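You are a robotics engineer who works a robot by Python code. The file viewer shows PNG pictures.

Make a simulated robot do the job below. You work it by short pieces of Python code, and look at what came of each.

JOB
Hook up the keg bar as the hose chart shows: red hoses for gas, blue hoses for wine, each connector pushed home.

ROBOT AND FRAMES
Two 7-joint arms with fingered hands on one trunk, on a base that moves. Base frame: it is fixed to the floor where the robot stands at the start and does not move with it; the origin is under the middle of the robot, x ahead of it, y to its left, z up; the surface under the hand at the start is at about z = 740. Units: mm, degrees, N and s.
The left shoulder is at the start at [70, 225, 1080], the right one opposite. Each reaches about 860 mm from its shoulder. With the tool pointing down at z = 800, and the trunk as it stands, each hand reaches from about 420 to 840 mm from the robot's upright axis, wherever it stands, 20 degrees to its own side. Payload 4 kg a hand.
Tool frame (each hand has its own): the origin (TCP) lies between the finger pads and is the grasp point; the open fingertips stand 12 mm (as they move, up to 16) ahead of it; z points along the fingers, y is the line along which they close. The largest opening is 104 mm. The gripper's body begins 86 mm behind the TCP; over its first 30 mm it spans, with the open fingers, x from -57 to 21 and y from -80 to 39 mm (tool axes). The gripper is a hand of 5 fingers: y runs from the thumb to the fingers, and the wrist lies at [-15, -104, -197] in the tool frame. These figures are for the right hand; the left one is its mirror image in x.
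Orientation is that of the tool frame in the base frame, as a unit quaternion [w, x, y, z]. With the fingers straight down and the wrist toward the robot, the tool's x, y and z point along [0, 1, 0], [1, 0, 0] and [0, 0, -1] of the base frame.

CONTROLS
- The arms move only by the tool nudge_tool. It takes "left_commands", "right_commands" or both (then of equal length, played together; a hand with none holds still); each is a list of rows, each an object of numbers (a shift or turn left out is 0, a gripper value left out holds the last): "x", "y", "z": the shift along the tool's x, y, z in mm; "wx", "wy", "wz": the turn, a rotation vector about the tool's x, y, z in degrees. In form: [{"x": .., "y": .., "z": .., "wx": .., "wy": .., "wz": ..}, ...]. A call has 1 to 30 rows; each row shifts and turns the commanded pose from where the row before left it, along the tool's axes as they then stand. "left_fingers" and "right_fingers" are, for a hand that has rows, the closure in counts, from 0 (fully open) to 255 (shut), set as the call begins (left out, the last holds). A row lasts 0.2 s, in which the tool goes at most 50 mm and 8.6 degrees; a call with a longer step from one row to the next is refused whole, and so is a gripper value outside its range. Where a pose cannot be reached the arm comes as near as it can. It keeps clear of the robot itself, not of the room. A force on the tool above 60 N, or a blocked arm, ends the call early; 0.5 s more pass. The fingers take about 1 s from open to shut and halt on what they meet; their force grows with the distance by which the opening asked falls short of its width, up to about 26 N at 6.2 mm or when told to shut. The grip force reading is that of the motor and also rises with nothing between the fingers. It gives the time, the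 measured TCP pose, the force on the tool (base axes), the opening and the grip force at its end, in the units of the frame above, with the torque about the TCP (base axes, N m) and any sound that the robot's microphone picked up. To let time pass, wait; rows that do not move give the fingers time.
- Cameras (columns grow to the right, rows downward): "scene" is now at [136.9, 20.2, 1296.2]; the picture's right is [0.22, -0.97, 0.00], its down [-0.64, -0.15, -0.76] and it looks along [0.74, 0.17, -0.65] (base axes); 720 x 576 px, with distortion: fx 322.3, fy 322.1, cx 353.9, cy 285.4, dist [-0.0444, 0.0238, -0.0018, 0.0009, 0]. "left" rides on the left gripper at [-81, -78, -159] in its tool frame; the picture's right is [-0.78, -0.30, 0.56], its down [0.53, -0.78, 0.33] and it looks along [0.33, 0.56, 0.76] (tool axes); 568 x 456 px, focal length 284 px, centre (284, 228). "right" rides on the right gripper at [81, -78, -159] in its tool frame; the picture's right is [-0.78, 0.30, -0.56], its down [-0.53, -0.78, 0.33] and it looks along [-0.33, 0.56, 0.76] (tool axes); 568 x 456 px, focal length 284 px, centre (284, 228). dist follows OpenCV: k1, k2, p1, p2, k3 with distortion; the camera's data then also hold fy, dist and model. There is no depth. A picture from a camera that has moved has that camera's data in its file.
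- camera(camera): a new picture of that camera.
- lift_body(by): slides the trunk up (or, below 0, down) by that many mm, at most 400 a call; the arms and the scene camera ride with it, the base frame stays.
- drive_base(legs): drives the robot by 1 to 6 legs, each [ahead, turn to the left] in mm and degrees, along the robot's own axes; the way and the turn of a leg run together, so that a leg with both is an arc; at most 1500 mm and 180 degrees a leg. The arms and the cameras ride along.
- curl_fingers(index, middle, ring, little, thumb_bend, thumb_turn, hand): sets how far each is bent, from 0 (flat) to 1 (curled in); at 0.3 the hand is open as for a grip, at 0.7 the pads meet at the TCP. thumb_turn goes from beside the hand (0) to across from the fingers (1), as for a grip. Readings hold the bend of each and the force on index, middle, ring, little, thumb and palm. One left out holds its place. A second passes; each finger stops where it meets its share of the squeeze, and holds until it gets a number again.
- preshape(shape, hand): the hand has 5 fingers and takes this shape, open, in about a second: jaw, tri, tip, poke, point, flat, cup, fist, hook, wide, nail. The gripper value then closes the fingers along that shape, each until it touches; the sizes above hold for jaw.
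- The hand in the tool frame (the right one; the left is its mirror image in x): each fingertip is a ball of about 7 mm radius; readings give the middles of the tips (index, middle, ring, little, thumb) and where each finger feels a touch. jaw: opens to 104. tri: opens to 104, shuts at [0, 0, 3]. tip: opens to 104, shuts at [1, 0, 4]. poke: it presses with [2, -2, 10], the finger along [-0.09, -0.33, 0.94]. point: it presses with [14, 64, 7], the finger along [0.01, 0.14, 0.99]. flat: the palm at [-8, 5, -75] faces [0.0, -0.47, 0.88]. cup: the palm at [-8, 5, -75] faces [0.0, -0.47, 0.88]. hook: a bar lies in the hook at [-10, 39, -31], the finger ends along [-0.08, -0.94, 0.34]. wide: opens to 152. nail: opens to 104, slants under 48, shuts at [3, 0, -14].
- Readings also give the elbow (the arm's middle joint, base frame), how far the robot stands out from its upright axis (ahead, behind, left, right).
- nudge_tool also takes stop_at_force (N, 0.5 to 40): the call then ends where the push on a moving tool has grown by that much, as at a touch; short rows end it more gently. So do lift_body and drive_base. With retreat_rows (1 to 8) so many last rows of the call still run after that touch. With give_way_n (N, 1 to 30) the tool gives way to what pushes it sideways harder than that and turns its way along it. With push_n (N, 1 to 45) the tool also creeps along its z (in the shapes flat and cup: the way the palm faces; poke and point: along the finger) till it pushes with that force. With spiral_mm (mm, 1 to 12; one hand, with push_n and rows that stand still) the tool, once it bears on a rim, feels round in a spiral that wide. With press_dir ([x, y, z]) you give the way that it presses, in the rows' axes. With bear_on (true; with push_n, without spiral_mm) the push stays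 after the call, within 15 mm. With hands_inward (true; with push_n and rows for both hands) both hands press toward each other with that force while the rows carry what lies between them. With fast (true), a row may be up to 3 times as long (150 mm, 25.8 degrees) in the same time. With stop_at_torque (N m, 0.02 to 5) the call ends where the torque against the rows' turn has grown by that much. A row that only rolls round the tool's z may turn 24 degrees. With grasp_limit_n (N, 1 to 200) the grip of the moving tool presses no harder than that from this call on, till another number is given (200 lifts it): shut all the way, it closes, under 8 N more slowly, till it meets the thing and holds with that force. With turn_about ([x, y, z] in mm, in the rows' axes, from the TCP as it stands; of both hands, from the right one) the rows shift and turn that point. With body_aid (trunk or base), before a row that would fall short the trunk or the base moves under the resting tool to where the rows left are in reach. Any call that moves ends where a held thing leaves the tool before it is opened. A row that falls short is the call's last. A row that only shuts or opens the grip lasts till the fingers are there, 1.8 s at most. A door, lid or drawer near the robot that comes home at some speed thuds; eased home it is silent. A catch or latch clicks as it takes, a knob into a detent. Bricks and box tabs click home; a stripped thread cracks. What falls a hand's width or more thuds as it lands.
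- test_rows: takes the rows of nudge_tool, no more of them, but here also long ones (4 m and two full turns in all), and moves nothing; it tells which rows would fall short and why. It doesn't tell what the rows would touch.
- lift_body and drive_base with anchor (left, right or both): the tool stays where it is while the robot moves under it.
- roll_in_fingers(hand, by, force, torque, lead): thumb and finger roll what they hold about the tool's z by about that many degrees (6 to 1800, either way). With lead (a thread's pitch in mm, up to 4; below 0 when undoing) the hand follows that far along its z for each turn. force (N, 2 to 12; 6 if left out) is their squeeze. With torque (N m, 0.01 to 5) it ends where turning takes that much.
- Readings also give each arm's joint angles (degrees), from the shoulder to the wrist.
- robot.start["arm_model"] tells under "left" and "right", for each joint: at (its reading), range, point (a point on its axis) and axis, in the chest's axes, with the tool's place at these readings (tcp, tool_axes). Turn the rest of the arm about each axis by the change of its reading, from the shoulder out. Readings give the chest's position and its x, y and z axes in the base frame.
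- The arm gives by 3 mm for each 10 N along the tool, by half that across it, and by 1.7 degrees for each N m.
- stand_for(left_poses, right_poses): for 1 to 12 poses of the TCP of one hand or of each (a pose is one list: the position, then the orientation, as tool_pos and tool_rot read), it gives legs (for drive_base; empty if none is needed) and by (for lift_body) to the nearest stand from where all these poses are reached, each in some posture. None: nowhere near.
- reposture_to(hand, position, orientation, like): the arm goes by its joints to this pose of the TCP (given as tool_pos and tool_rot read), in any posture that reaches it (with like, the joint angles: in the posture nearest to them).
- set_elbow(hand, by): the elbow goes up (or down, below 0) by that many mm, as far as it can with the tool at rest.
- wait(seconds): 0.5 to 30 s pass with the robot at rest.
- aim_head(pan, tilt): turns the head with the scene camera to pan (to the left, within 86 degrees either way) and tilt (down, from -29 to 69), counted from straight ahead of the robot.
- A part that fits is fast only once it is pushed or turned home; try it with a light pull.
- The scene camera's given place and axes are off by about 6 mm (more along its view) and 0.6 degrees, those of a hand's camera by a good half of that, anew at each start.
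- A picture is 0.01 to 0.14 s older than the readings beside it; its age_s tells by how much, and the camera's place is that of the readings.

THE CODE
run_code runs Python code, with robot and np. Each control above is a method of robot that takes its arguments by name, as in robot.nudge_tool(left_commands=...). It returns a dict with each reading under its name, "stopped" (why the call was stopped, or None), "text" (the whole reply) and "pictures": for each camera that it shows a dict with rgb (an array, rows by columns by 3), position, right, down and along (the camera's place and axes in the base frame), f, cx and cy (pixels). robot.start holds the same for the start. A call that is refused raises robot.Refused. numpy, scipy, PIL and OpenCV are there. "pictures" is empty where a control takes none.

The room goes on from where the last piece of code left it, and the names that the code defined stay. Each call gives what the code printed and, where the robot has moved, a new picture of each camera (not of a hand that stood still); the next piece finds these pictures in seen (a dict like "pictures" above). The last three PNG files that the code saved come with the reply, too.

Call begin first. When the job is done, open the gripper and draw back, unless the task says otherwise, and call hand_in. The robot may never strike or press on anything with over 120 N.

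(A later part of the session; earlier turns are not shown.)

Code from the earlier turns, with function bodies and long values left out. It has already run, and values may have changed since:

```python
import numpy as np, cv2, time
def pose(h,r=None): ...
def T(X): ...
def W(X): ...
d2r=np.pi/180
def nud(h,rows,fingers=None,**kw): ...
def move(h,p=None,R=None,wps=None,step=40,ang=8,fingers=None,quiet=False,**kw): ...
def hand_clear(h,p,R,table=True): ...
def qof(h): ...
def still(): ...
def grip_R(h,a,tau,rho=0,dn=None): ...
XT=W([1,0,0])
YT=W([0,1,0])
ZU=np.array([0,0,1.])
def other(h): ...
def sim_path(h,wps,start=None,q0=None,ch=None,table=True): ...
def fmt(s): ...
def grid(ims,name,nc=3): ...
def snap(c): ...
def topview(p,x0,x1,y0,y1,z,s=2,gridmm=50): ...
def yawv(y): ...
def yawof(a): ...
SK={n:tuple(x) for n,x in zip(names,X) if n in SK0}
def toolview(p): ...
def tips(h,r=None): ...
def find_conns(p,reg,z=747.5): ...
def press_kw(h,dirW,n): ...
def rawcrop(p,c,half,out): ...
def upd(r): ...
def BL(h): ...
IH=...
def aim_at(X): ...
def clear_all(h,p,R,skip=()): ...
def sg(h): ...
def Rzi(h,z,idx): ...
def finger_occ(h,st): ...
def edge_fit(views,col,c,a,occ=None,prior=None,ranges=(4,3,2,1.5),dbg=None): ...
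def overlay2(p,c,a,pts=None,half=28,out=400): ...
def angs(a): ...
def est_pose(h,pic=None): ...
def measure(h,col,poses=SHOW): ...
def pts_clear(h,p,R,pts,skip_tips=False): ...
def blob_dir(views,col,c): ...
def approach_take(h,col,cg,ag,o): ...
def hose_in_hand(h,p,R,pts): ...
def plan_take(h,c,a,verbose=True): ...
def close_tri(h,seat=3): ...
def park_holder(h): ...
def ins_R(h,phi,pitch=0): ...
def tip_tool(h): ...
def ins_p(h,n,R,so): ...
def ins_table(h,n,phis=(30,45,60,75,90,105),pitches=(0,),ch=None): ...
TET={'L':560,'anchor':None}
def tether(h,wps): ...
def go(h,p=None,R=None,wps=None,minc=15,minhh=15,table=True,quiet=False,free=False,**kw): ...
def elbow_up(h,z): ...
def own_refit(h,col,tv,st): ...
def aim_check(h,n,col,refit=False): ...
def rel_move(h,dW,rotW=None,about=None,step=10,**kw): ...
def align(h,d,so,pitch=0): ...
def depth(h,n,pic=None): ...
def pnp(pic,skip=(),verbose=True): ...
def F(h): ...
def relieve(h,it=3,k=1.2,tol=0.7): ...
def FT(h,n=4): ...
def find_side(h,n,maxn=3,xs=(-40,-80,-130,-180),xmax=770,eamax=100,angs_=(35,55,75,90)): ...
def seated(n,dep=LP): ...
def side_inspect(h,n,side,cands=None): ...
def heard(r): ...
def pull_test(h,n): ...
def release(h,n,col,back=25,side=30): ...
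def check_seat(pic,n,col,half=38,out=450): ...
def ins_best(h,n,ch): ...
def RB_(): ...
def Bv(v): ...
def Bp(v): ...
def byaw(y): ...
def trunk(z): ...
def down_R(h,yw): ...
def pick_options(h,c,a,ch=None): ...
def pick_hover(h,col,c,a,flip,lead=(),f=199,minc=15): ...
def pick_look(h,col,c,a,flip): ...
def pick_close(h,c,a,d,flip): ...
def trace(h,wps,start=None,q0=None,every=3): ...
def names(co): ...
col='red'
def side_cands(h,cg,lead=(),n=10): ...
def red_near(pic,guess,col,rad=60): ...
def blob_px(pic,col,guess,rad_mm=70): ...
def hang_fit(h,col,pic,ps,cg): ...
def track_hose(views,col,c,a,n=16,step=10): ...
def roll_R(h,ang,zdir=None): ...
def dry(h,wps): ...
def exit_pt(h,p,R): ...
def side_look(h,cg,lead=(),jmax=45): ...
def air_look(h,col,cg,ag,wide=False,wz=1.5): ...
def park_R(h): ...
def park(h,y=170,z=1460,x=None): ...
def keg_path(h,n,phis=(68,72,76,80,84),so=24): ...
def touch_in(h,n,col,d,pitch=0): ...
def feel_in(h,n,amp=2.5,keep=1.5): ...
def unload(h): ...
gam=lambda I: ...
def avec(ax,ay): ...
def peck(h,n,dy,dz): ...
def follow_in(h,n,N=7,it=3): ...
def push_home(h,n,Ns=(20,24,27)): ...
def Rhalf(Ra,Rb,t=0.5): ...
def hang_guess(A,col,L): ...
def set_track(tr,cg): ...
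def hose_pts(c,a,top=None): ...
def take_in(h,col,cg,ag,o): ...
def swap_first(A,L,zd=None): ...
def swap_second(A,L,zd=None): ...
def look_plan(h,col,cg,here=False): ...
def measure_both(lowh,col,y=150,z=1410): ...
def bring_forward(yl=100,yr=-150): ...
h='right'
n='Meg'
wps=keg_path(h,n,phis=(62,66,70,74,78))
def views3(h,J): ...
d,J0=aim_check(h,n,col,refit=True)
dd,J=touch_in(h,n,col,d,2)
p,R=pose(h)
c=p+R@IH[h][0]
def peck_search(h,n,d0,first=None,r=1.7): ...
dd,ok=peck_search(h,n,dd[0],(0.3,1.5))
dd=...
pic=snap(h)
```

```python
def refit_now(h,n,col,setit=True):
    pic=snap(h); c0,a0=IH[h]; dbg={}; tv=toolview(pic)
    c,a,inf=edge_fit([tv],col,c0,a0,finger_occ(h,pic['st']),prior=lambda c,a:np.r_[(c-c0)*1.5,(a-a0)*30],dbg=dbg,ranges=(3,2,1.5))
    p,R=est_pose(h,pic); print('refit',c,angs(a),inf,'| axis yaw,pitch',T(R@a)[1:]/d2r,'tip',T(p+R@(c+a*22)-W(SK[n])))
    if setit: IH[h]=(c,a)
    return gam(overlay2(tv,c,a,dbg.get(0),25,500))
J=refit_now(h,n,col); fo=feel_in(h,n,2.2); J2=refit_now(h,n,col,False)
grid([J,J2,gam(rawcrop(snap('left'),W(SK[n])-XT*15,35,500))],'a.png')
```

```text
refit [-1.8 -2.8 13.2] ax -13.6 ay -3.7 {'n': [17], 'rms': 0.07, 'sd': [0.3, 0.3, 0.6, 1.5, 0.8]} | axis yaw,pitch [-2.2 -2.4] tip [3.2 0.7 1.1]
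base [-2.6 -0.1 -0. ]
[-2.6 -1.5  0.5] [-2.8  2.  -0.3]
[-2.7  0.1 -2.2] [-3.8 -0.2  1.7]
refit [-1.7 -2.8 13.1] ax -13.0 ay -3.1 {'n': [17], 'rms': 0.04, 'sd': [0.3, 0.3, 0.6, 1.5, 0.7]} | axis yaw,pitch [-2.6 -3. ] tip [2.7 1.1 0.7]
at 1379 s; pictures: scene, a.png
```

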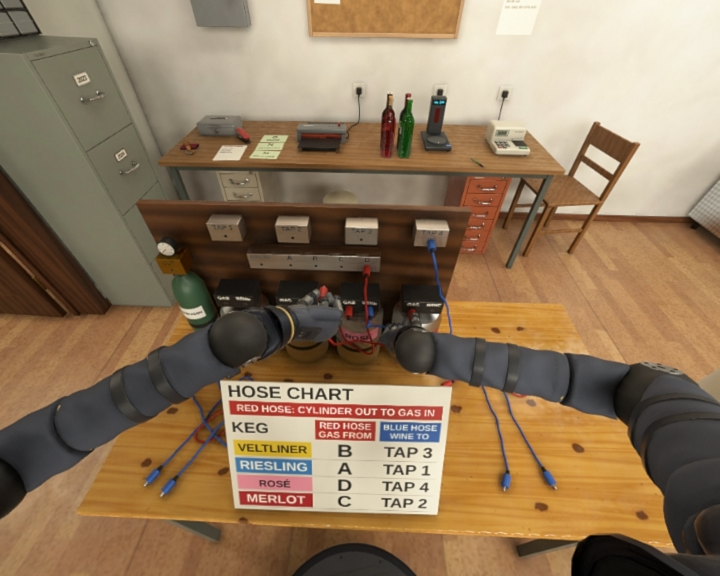

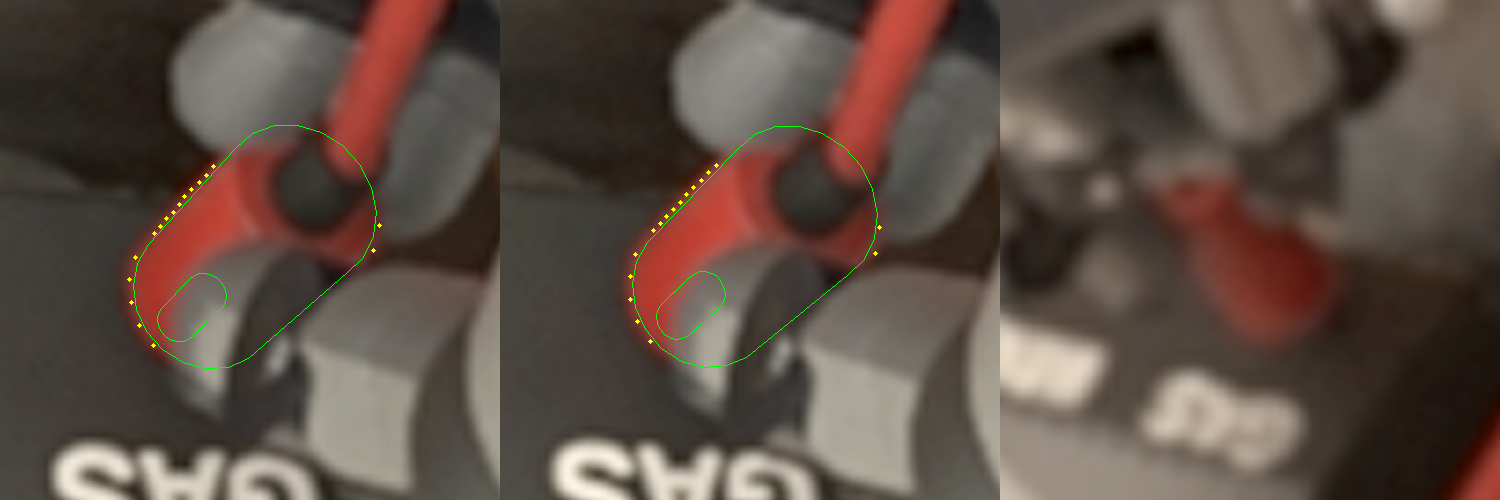

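```python
rel_move(h,np.zeros(3),ZU*2.2*d2r)
nud(h,[{}]*6,**press_kw(h,XT,8)); nud(h,[{}]*2,fingers=255,grasp_limit_n=16); r=nud(h,[{}]*6,**press_kw(h,XT,13)); depth(h,n); print(tips(h)[[0,1,4]].tolist())
J=refit_now(h,n,col); grid([J],'a.png')
```

```text
>> heard: snap
Meg tip rel hole [7.4 0.3 0.2] F [-9.6 -0.1  2.1] gap 4.3 [9.6, 9.9, 0.1, 0.0, 18.2, 0.1]
[[9.6, 9.2, 4.9], [-7.6, 9.9, 4.3], [-0.3, -12.7, 3.2]]
refit [-2.  -2.6 12.9] ax -13.6 ay -4.0 {'n': [18], 'rms': 0.04, 'sd': [0.3, 0.3, 0.6, 1.5, 0.7]} | axis yaw,pitch [-0.4 -2.1] tip [7.6 0.9 0.4]
at 1383 s; pictures: scene, right, a.png
```

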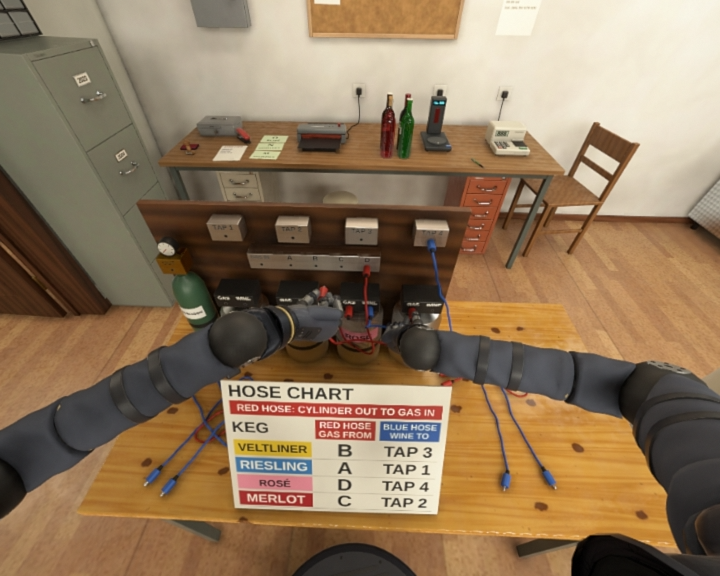

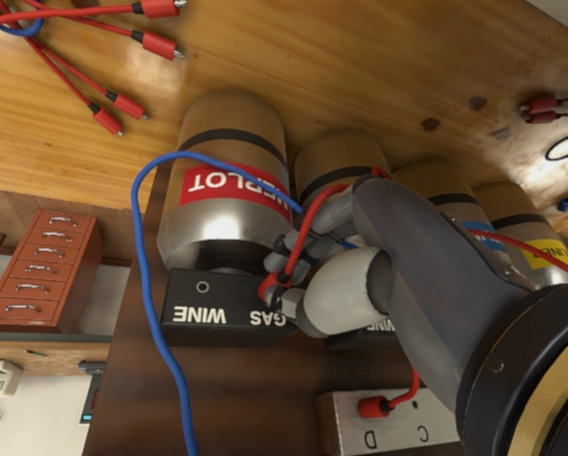

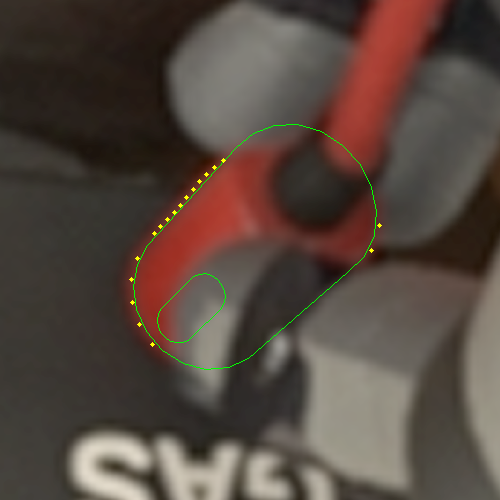

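```python
def finish(h,n,col,back=28,side=25,confirm=True):
    if confirm: nud(h,[{}]*6,**press_kw(h,XT,17)); depth(h,n)
    unload(h); ok=pull_test(h,n); print('holds',ok); r=release(h,n,col,back=back,side=side); print(r['stopped'])
    if TET['anchor'] or not TET['L']: TET['anchor']=None; TET['L']=0
    else: TET['anchor']=n
    still(); p,R=pose(h); print({k:int(v) for k,v in clear_all(h,p,R).items() if v<40})
    grid([check_seat(snap(h),n,col,out=560),gam(rawcrop(snap(other(h)),W(SK[n])-XT*25,60,560))],'a.png')
finish(h,n,col,28,20)
```

```text
Meg tip rel hole [8.  1.4 0.5] F [-16.8  -2.3   1.4] gap 4.6 [10.2, 9.6, 0.0, 0.1, 19.6, 0.0]
pull [2.7 0.5 0. ] after 3.4 mm
Meg tip rel hole [6.9 1.4 0.5] F [3.2 1.2 0. ] gap 3.5 [5.6, 6.6, 0.0, 0.0, 9.2, 0.1]
holds True
right T [683.1 -86.2 970.1] F [0.9 0.1 0.7] gap 31.9 ff [0.0, 0.0, 0.0, 0.0, 0.0, 0.0] q [42, 42, -74, 112, 6, -76, -72] elbT [ 431.3 -367.8 1142.7]
None
{'chart': 26, 'plugs': 6}
pnp ['B', 'C', 'Mew'] shift T [-0.8 -0.8  0.2] rot [-0.06, -0.0, -0.0] res 0.06
Meg gap to face 1.1 {'n': [37], 'rms': 0.08, 'sd': [0.6, 0.2, 0.2, 0.4, 0.7]}
at 1396 s; pictures: scene, right, a.png
```

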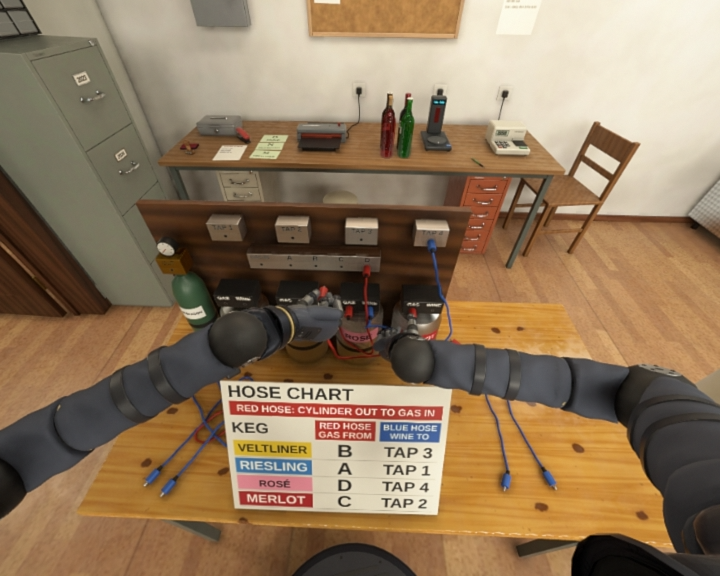

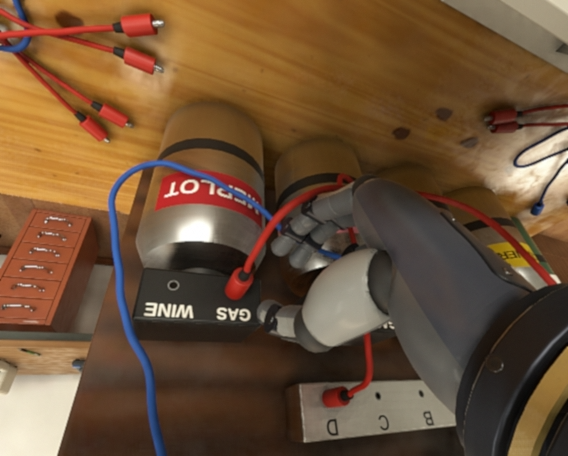

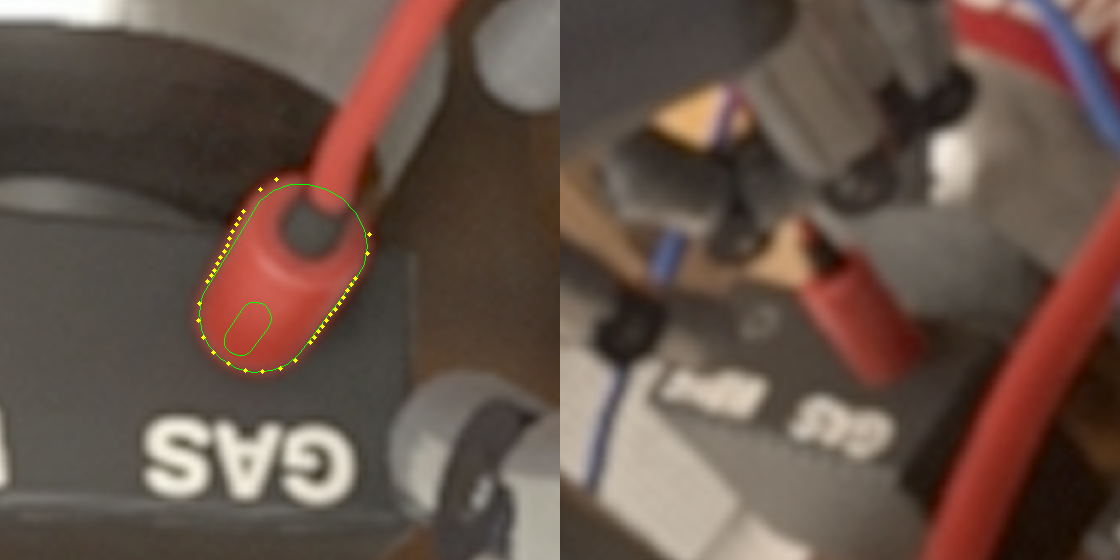

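```python
p,R=pose(h)
r=move(h,wps=[(p-XT*10+ZU*10,R),(p-XT*18+ZU*60,R),(p-XT*18+ZU*110-YT*10,R)],step=8,stop_at_force=3); print(r['stopped'])
assert not r['stopped']
go(h,W([670,-190,1170]),ins_R(h,30),free=True,quiet=True)
h='left'; n='C'; R=ins_R(h,35)
go(h,wps=[(ins_p(h,n,R,65)+ZU*40,R),(ins_p(h,n,R,26),R)],minc=10,step=15)
d,J=aim_check(h,n,col); views3(h,J)
```

```text
right T [ 663.5  -96.5 1080.9] F [ 0.3 -0.8  0. ] gap 32.0 ff [0.0, 0.1, 0.0, 0.1, 0.0, 0.0] q [49, 46, -68, 127, 18, -90, -76] elbT [ 443.7 -389.3 1181.9]
None
left T [ 741.1   62.2 1038.5] F [-0.  -0.6 -0.2] gap 3.4 ff [3.5, 6.1, 0.0, 0.0, 6.6, 0.0] q [52, 18, -71, 88, 32, -35, -87] elbT [ 350.7  372.8 1138.9]
own refit dc [ 0.6  0.8 -0.5] ax 7.9 ay -7.4 (was ax 7.4 ay -7.5) {'n': [7], 'rms': 0.16, 'sd': [0.4, 0.4, 0.5, 0.7, 0.8]}
hole score 0.97 seen offset (right,up) -0.6 -0.9 | tip->hole T [24.1  1.8 -0.2] | axis yaw -0.0 pitch up 0.0
at 1406 s; pictures: scene, right, left, a.png
```

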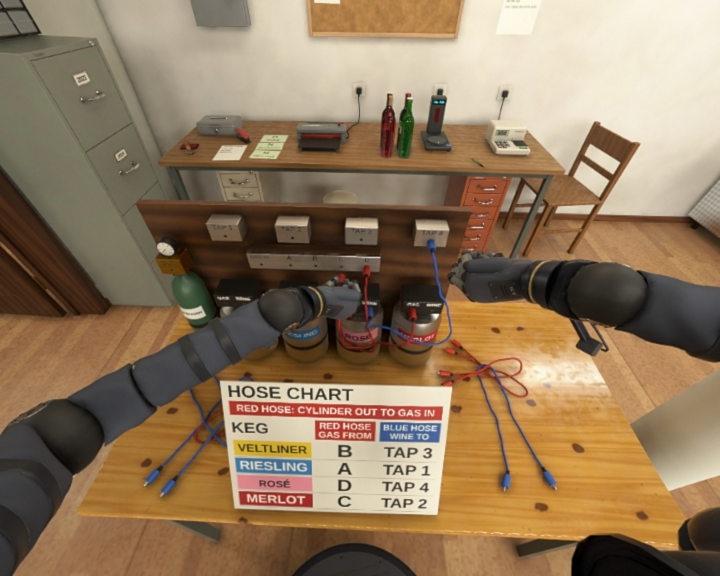

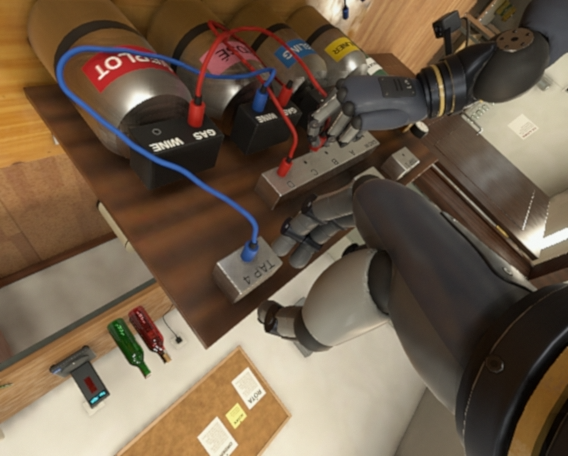

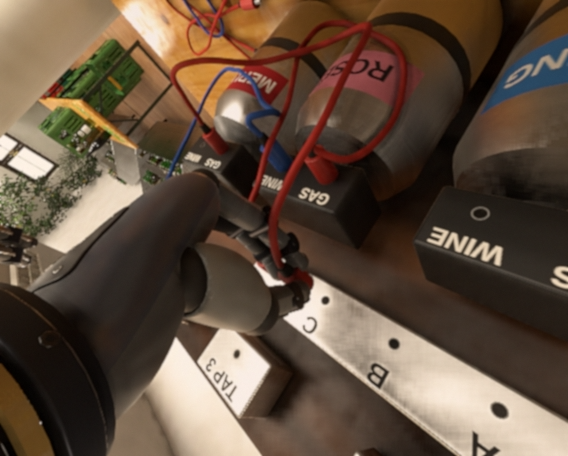

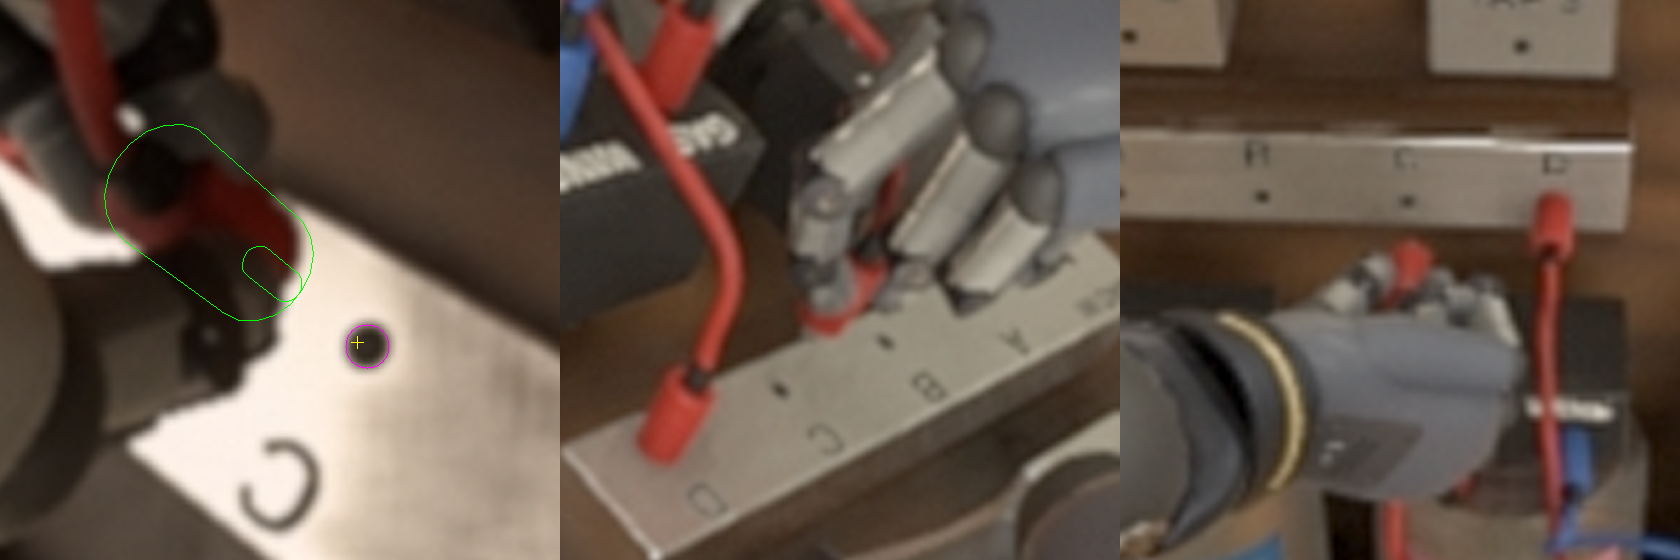

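```python
dd,J=touch_in(h,n,col,d,0); p,R=pose(h); c=p+R@IH[h][0]
grid([J,refit_now(h,n,col,False),gam(rawcrop(snap(other(h)),c+XT*10,40,560))],'a.png')
```

```text
own refit dc [ 0.6  1.  -0.5] ax 7.6 ay -7.2 (was ax 7.4 ay -7.5) {'n': [7], 'rms': 0.11, 'sd': [0.4, 0.4, 0.6, 0.8, 0.7]}
hole score 0.94 seen offset (right,up) -0.4 -0.9 | tip->hole T [12.7  0.3 -0.4] | axis yaw 0.1 pitch up -0.0
STOPPED: stopped in row 8 (left hand): the force on the tool changed by as much as was asked; the commanded pose now li
stopped stopped in row 8 (left hand): the force on the tool changed by as much as was asked; the commanded pose now lies on the row's line, as far along as the tool got
C tip rel hole [ 3.3  1.3 -1.3] F [-4.3  1.4  0.8] gap 3.6 [5.8, 8.6, 0.0, 0.1, 13.7, 0.0]
refit [-0.3  0.7 10.7] ax 8.3 ay -6.8 {'n': [7], 'rms': 0.05, 'sd': [0.5, 0.4, 0.7, 1.9, 1.6]} | axis yaw,pitch [-1.   0.3] tip [ 2.7 -0.8 -0.4]
at 1412 s; pictures: scene, left, a.png
```

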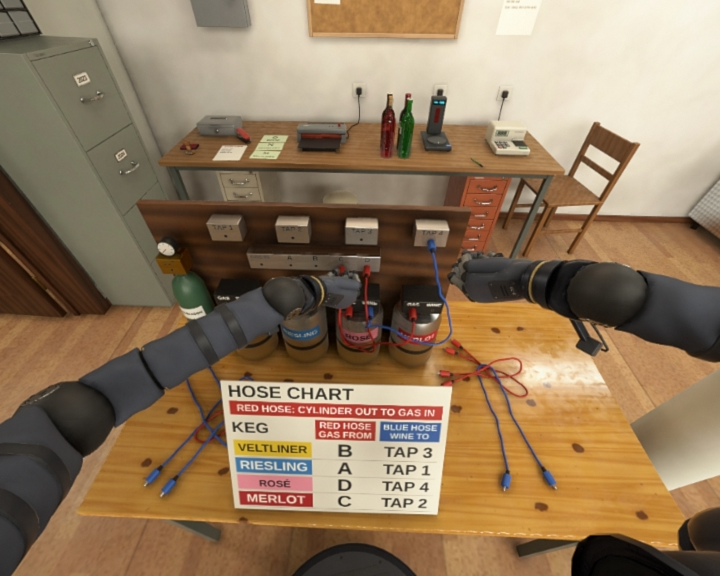

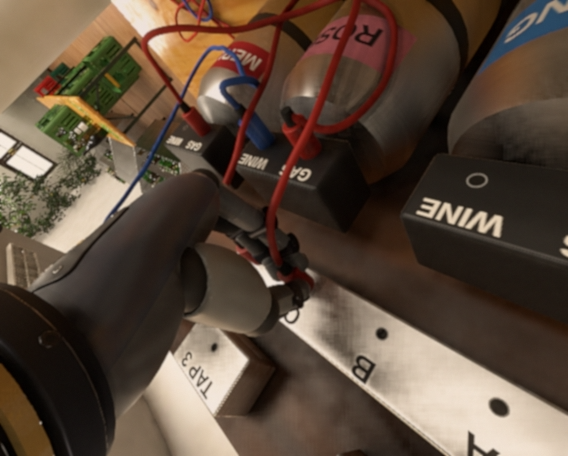

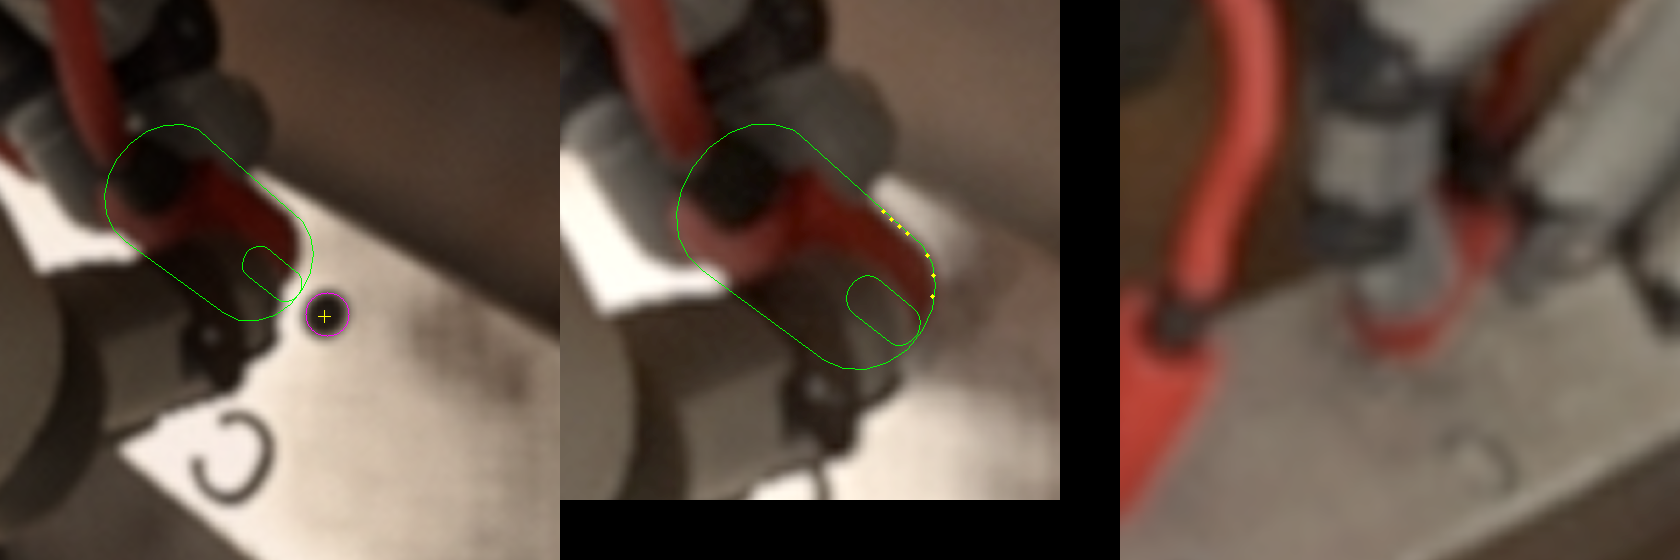

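```python
dd=follow_in(h,n); ok=False
if dd[0]>3.5: ok=push_home(h,n,(16,20,24))
print(ok)
if ok: finish(h,n,col,28,18)
```

```text
C tip rel hole [ 4.9  2.4 -0.8] F [-6.6  0.9  0.1] gap 3.6 [5.9, 9.3, 0.0, 0.0, 13.5, 0.0]
>> heard: snap
C tip rel hole [10.6  0.6  0.2] F [-14.3   1.9   0.7] gap 2.4 [10.2, 15.4, 0.0, 0.1, 23.2, 0.1]
True
C tip rel hole [10.9  0.9 -0. ] F [-16.7   3.1   2.5] gap 2.5 [10.4, 15.3, 0.1, 0.1, 24.3, 0.0]
pull [ 2.5 -0.3  0.5] after 2.5 mm
C tip rel hole [ 8.9  2.3 -1.5] F [ 2.3 -0.5  1. ] gap 1.6 [4.4, 7.7, 0.0, 0.0, 8.5, 0.0]
holds True
left T [ 747.5   52.6 1056.2] F [-0.2 -1.  -0.3] gap 31.3 ff [0.0, 0.0, 0.0, 0.0, 0.1, 0.1] q [54, 17, -71, 88, 33, -36, -87] elbT [ 362.5  370.  1151.2]
None
{'manif': 37, 'heads': 35, 'plugs': 1}
pnp ['A', 'B', 'Riw'] shift T [ 1.   0.5 -0.2] rot [0.03, -0.03, 0.07] res 0.19
C gap to face -0.0 {'n': [34], 'rms': 0.07, 'sd': [0.5, 0.2, 0.1, 0.8, 0.4]}
at 1432 s; pictures: scene, left, a.png
```

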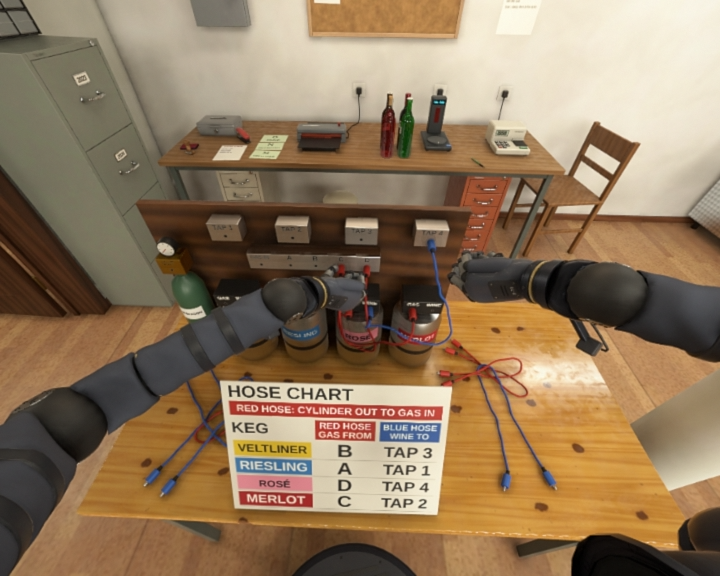

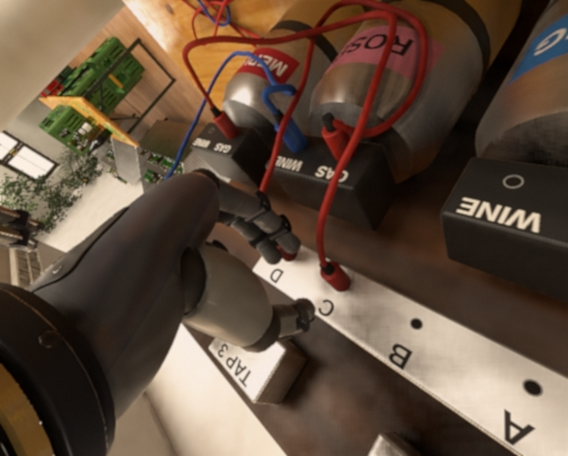

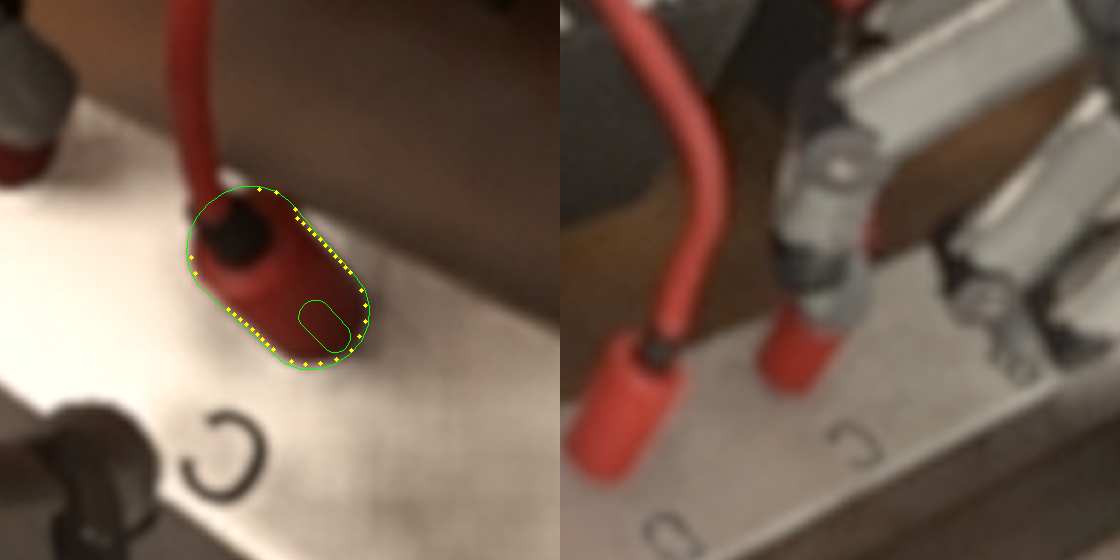

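```python
p,R=pose(h)
r=move(h,wps=[(p-XT*20+ZU*12,R),(p-XT*50+ZU*60,R)],step=8,stop_at_force=3); assert not r['stopped']
def to_pick(h,c0,a0,flip=1,dz=130,via=None):
    o=other(h); s=sg(h)
    go(o,W([620,330*s,1330]),Rzi(o,W([1,-.5*s,-.3]),-ZU),free=True,quiet=True)
    go(h,W([680,-300 if h=='right' else 380,1300]),ins_R(h,30),free=True,quiet=True)
    trunk(1230); upd(robot.preshape(shape='nail',hand=h)); Rp=grip_R(h,a0*flip,0,-2)
    wps=[(W(via) if via is not None else c0+ZU*330,Rp),(c0+ZU*dz,Rp)]; dry(h,wps)
    go(h,wps=wps,fingers=199,free=True); aim_at(c0); still(); return snap(h)
h='right'; c0=W([655,-290,747.8]); a0=yawv(117)
pic=to_pick(h,c0,a0,dz=200); reg=(400,850,-520,-120); cs=find_conns(pic,reg)
for c_ in cs: print(c_[0],T(c_[1]),'%.0f'%yawof(c_[2]))
grid([topview(pic,*reg,747.5,2.2)],'a.png')
```

```text
left T [ 696.5   54.4 1117.4] F [-0.  -0.2  0.2] gap 31.3 ff [0.0, 0.0, 0.0, 0.0, 0.0, 0.1] q [56, 22, -69, 105, 31, -49, -80] elbT [ 354.   392.9 1160.2]
right [655, -290, 1078] hand 128 plugs#21 arm 256 self 225 hh 525 jump 10 m 19 fail None q [10, 87, 0, 114, 84, -62, 11]
right [655, -290, 948] hand 92 heads#21 arm 194 self 226 hh 526 jump 6 m 29 fail None q [-4, 75, -2, 113, 68, -51, 10]
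right T [ 655.6 -287.8  948.8] F [-0.  -0.1  0. ] gap 22.1 ff [0.0, 0.0, 0.0, 0.1, 0.1, 0.0] q [19, 87, -33, 113, 72, -40, 16] elbT [ 312.5 -521.5 1208.6]
red [ 795.6 -271.4  747.5] 38
red [ 768.3 -249.4  747.5] 63
red [ 693.6 -221.9  747.5] 83
red [ 662.  -223.6  747.5] 116
blue [ 796.1 -165.1  747.5] -55
at 1448 s; pictures: scene, right, left, a.png
```

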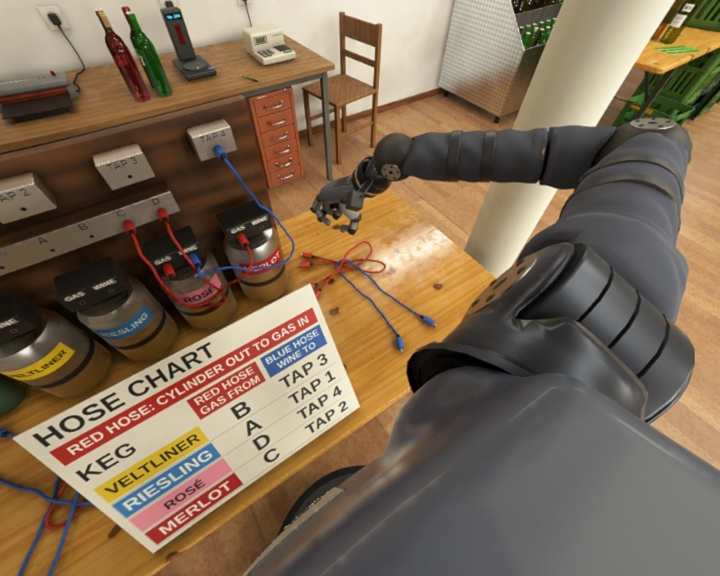

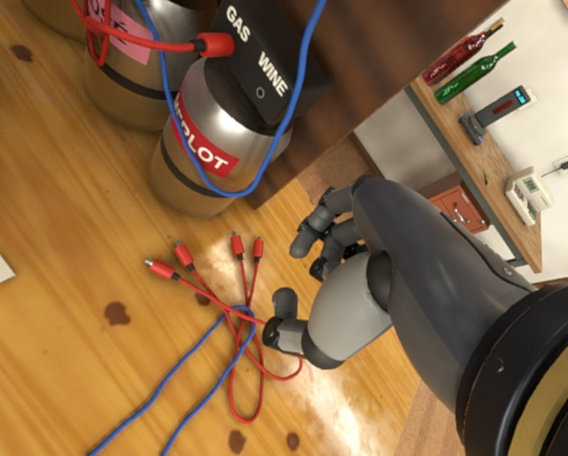

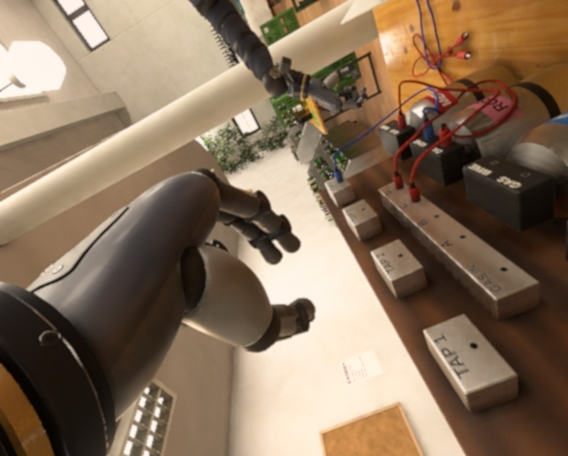

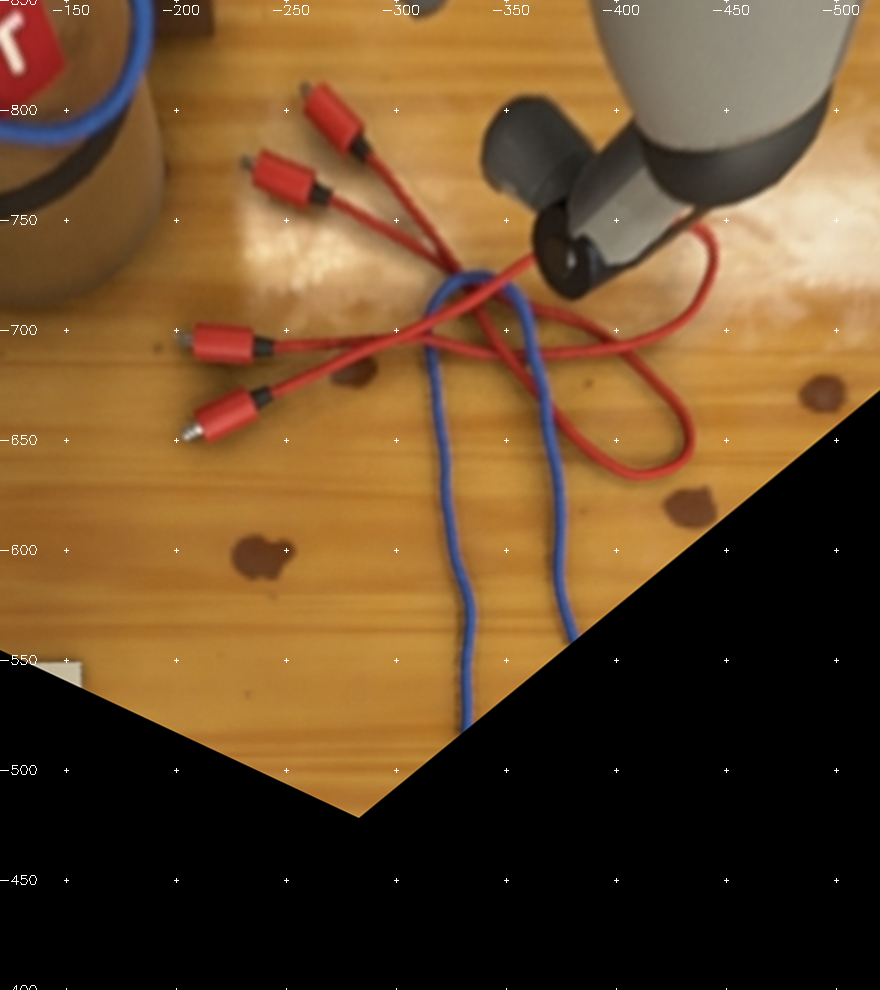

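```python
c_=min(cs,key=lambda t:np.linalg.norm(t[1]-W([662,-224,747.5]))); flip=1
pick_options(h,c_[1],c_[2])
c,a,d,J=pick_hover(h,col,c_[1],c_[2],flip,f=202); grid([J],'a.png')
```

```text
flip 1 hand 33 kegs | neg m 37 arm 78 self 69 [2, 14, 13, 91, 32, -61, -30] | pos m 20 arm 104 self 199 [26, 61, -61, 91, -144, 27, -146]
flip -1 hand -46 kegs | neg m 15 arm -48 self 102 [71, -8, 128, 36, -137, -84, 149] | pos m 23 arm -48 self 141 [69, 22, -120, 36, -71, 91, -1]
Traceback (most recent call last):
  File "code198", line 3, in <module>
    c,a,d,J=pick_hover(h,col,c_[1],c_[2],flip,f=202); grid([J],'a.png')
            ~~~~~~~~~~^^^^^^^^^^^^^^^^^^^^^^^^^^^^^^
  File "code103", line 13, in pick_hover
    go(h,wps=list(lead)+[(p+[0,0,110],R),(p+[0,0,35],R)],fingers=f,table=False,quiet=True,minc=minc,step=30)
    ~~^^^^^^^^^^^^^^^^^^^^^^^^^^^^^^^^^^^^^^^^^^^^^^^^^^^^^^^^^^^^^^^^^^^^^^^^^^^^^^^^^^^^^^^^^^^^^^^^^^^^^^
  File "code80", line 16, in go
    raise RuntimeError('path refused: '+fmt(s)+' tether %.0f/%.0f | '%(td,tl)+t[:300])
RuntimeError: path refused: hand 10 chart#0 arm 91 self 199 hh 506 jump 6 m 32 fail None q [16, 60, -43, 97, 42, -35, 23] tether 0/1000000000 | every row is in reach
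right fingertips at the last pose, as now bent (base frame): [[706.0, -95.0, 782.0], [694.0, -119.0, 815.0], [700.0, -134.0, 823.0], [706.0, -144.0, 829.0], [676.0, -118.0, 782.0]]
at 1448 s; pictures: scene
```

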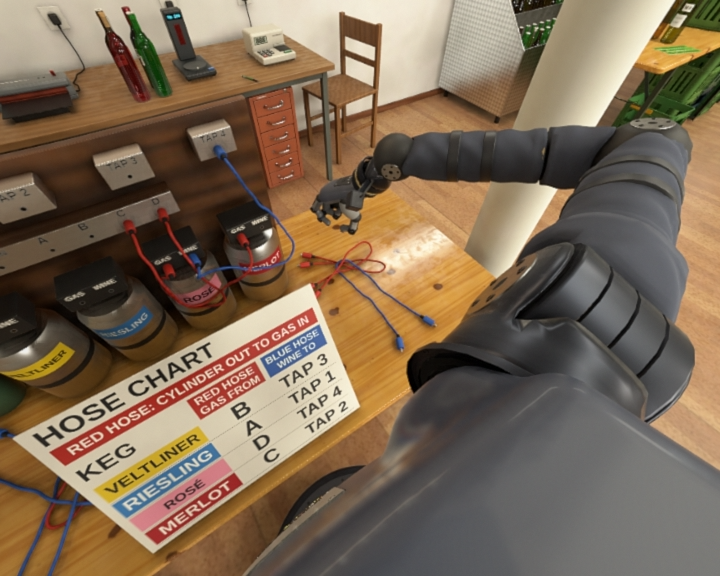

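```python
def pick_hover(h,col,c,a,flip,lead=(),f=199,minc=15,off=None,rho=-2):
    R=grip_R(h,a*flip,0,rho); p=c-R@BL(h); off=np.zeros(3) if off is None else W(off)
    wps=list(lead)+[(p+[0,0,110]+off,R),(p+[0,0,45]+off*0.6,R),(p+[0,0,35],R)]
    print(fmt(sim_path(h,wps,table=False)))
    go(h,wps=wps,fingers=f,table=False,quiet=True,minc=minc,step=30)
    move(h,p+[0,0,17],R,step=8,quiet=True); return pick_look(h,col,c,a,flip)
c,a,d,J=pick_hover(h,col,c_[1],c_[2],flip,f=202,off=[0,-60,0]); grid([J],'a.png')
```

```text
hand 29 chart#0 arm 96 self 180 hh 539 jump 5 m 33 fail None q [5, 51, -24, 97, 43, -43, 10]
conn [ 661.5 -220.8  747.8] yaw 116.0 {'n': [28], 'rms': 0.05, 'sd': [0.1, 0.1, 0.1, 0.5, 0.2]} offset along 1.8 side 2.2 z -18.2 gap 21.8
at 1452 s; pictures: scene, right, a.png
```

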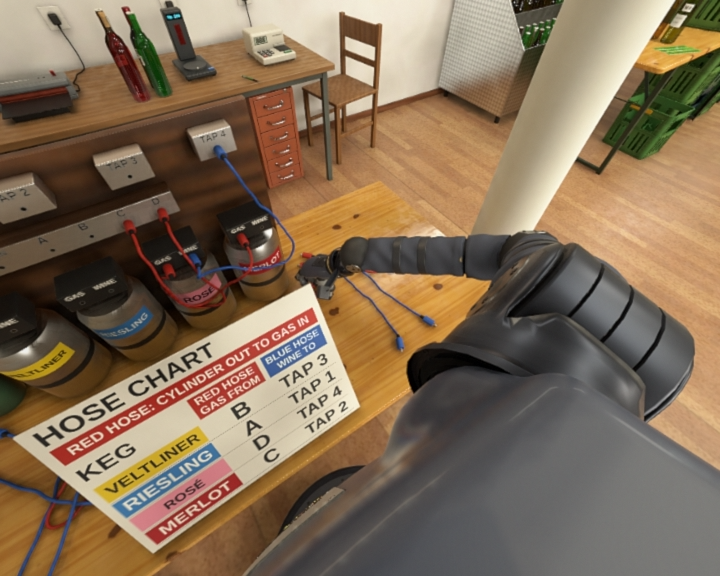

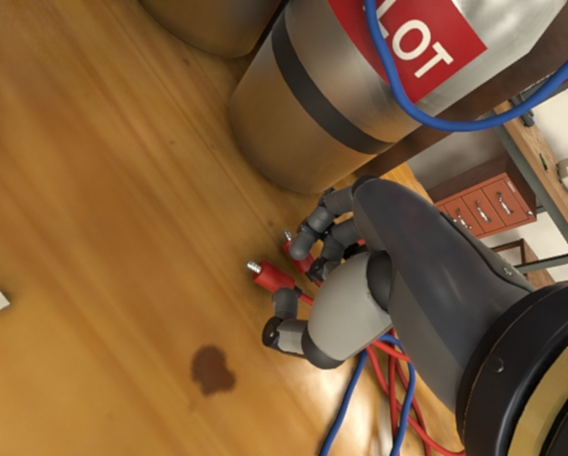

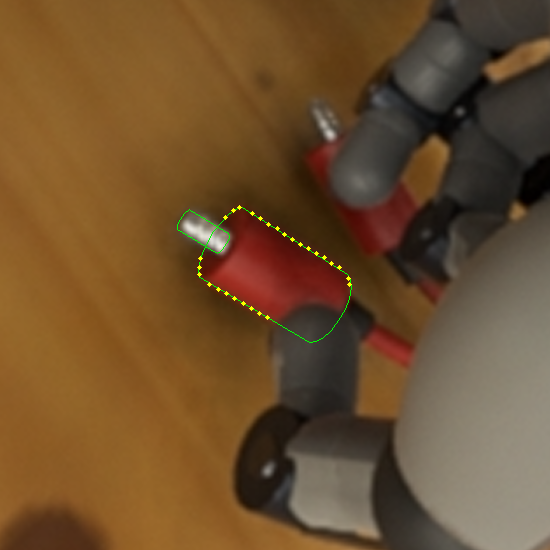

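```python
grid(pick_close(h,c,a,d+a*4,flip),'a.png')
```

```text
STOPPED: stopped in row 2 (right hand): the force on the tool changed by as much as was asked; the commanded pose now l
touch ball z 756.9 [ 0.3 -0.2  0.1]
right T [ 660.9 -221.   742.7] F [-0.9  0.3  2.8] gap 9.9 ff [5.5, 0.1, 0.0, 0.1, 6.3, 0.0] q [13, 56, -40, 94, 39, -35, 22] elbT [ 330.2 -448.8 1044.9]
[[3.7, 10.7, -12.6], [3.3, -14.5, -15.6]]
STOPPED: stopped in row 4 (right hand): the held thing left the tool; the commanded pose is now the measured one
right T [ 660.1 -220.7  751.4] F [-0.4 -0.6 -0.2] gap 0.0 ff [0.1, 0.0, 0.0, 0.0, 0.0, 0.1] q [13, 56, -40, 95, 39, -36, 22] elbT [ 332.4 -453.5 1046.5]
[[4.6, 3.3, -13.3], [2.3, -6.3, -15.2]]
at 1462 s; pictures: scene, right, a.png
```

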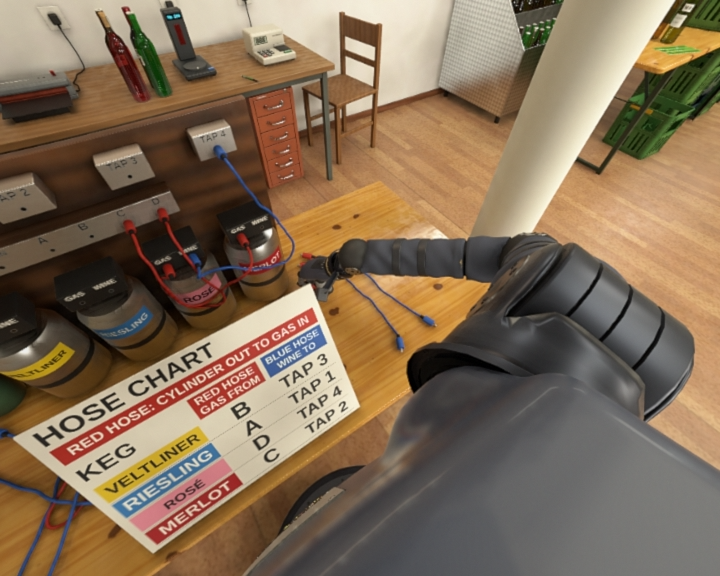

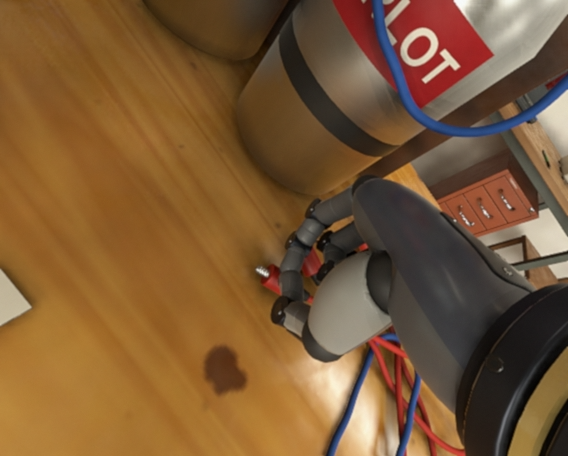

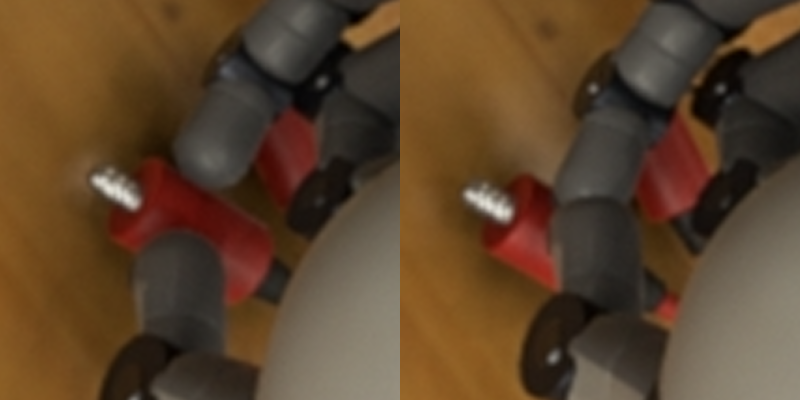

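```python
p,R=pose(h); move(h,p+ZU*14,R,step=8,quiet=True); nud(h,[{}]*4,fingers=202)
c,a,d,J0=pick_look(h,col,c,a,flip)
p,R=pose(h); tgt=p+d; side=-R[:,1].copy(); side[2]=0; side/=np.linalg.norm(side)
print(hand_clear(h,tgt+ZU*8+side*28,R,False))
move(h,tgt+ZU*16,R,step=8,quiet=True); r=move(h,tgt+ZU*9.5,R,step=2,stop_at_force=2,quiet=True); print('ball z',(pose(h)[0]+R@BL(h))[2])
p1=pose(h)[0]; r=move(h,wps=[(p1+side*8-ZU*2,R),(p1+side*28-ZU*4,R)],step=3,stop_at_force=4)
p1=pose(h)[0]; move(h,wps=[(p1-side*3+ZU*4,R),(p1-side*4+ZU*13,R)],step=5,quiet=True); still(); pic=snap(h)
cs=find_conns(pic,(580,760,-300,-150))
for c_ in cs: print(c_[0],T(c_[1]),'%.0f'%yawof(c_[2]))
grid([J0,rawcrop(toolview(pic),BL(h),70,550)],'a.png')
```

```text
conn [ 661.9 -224.4  747.8] yaw 116.1 {'n': [24], 'rms': 0.06, 'sd': [0.1, 0.1, 0.1, 0.7, 0.2]} offset along -5.7 side 1.3 z -32.4 gap 21.6
(np.float64(30.306661284760004), 'chart', 0)
STOPPED: stopped in row 4 (right hand): the force on the tool changed by as much as was asked; the commanded pose now l
ball z 757.297609693189
right T [ 635.  -239.2  737.7] F [ 0.4 -0.2 -0.2] gap 21.7 ff [0.1, 0.1, 0.0, 0.1, 0.0, 0.0] q [7, 59, -38, 97, 37, -32, 24] elbT [ 310.4 -469.  1057.3]
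red [ 642.6 -237.4  747.5] 133
at 1471 s; pictures: scene, right, a.png
```

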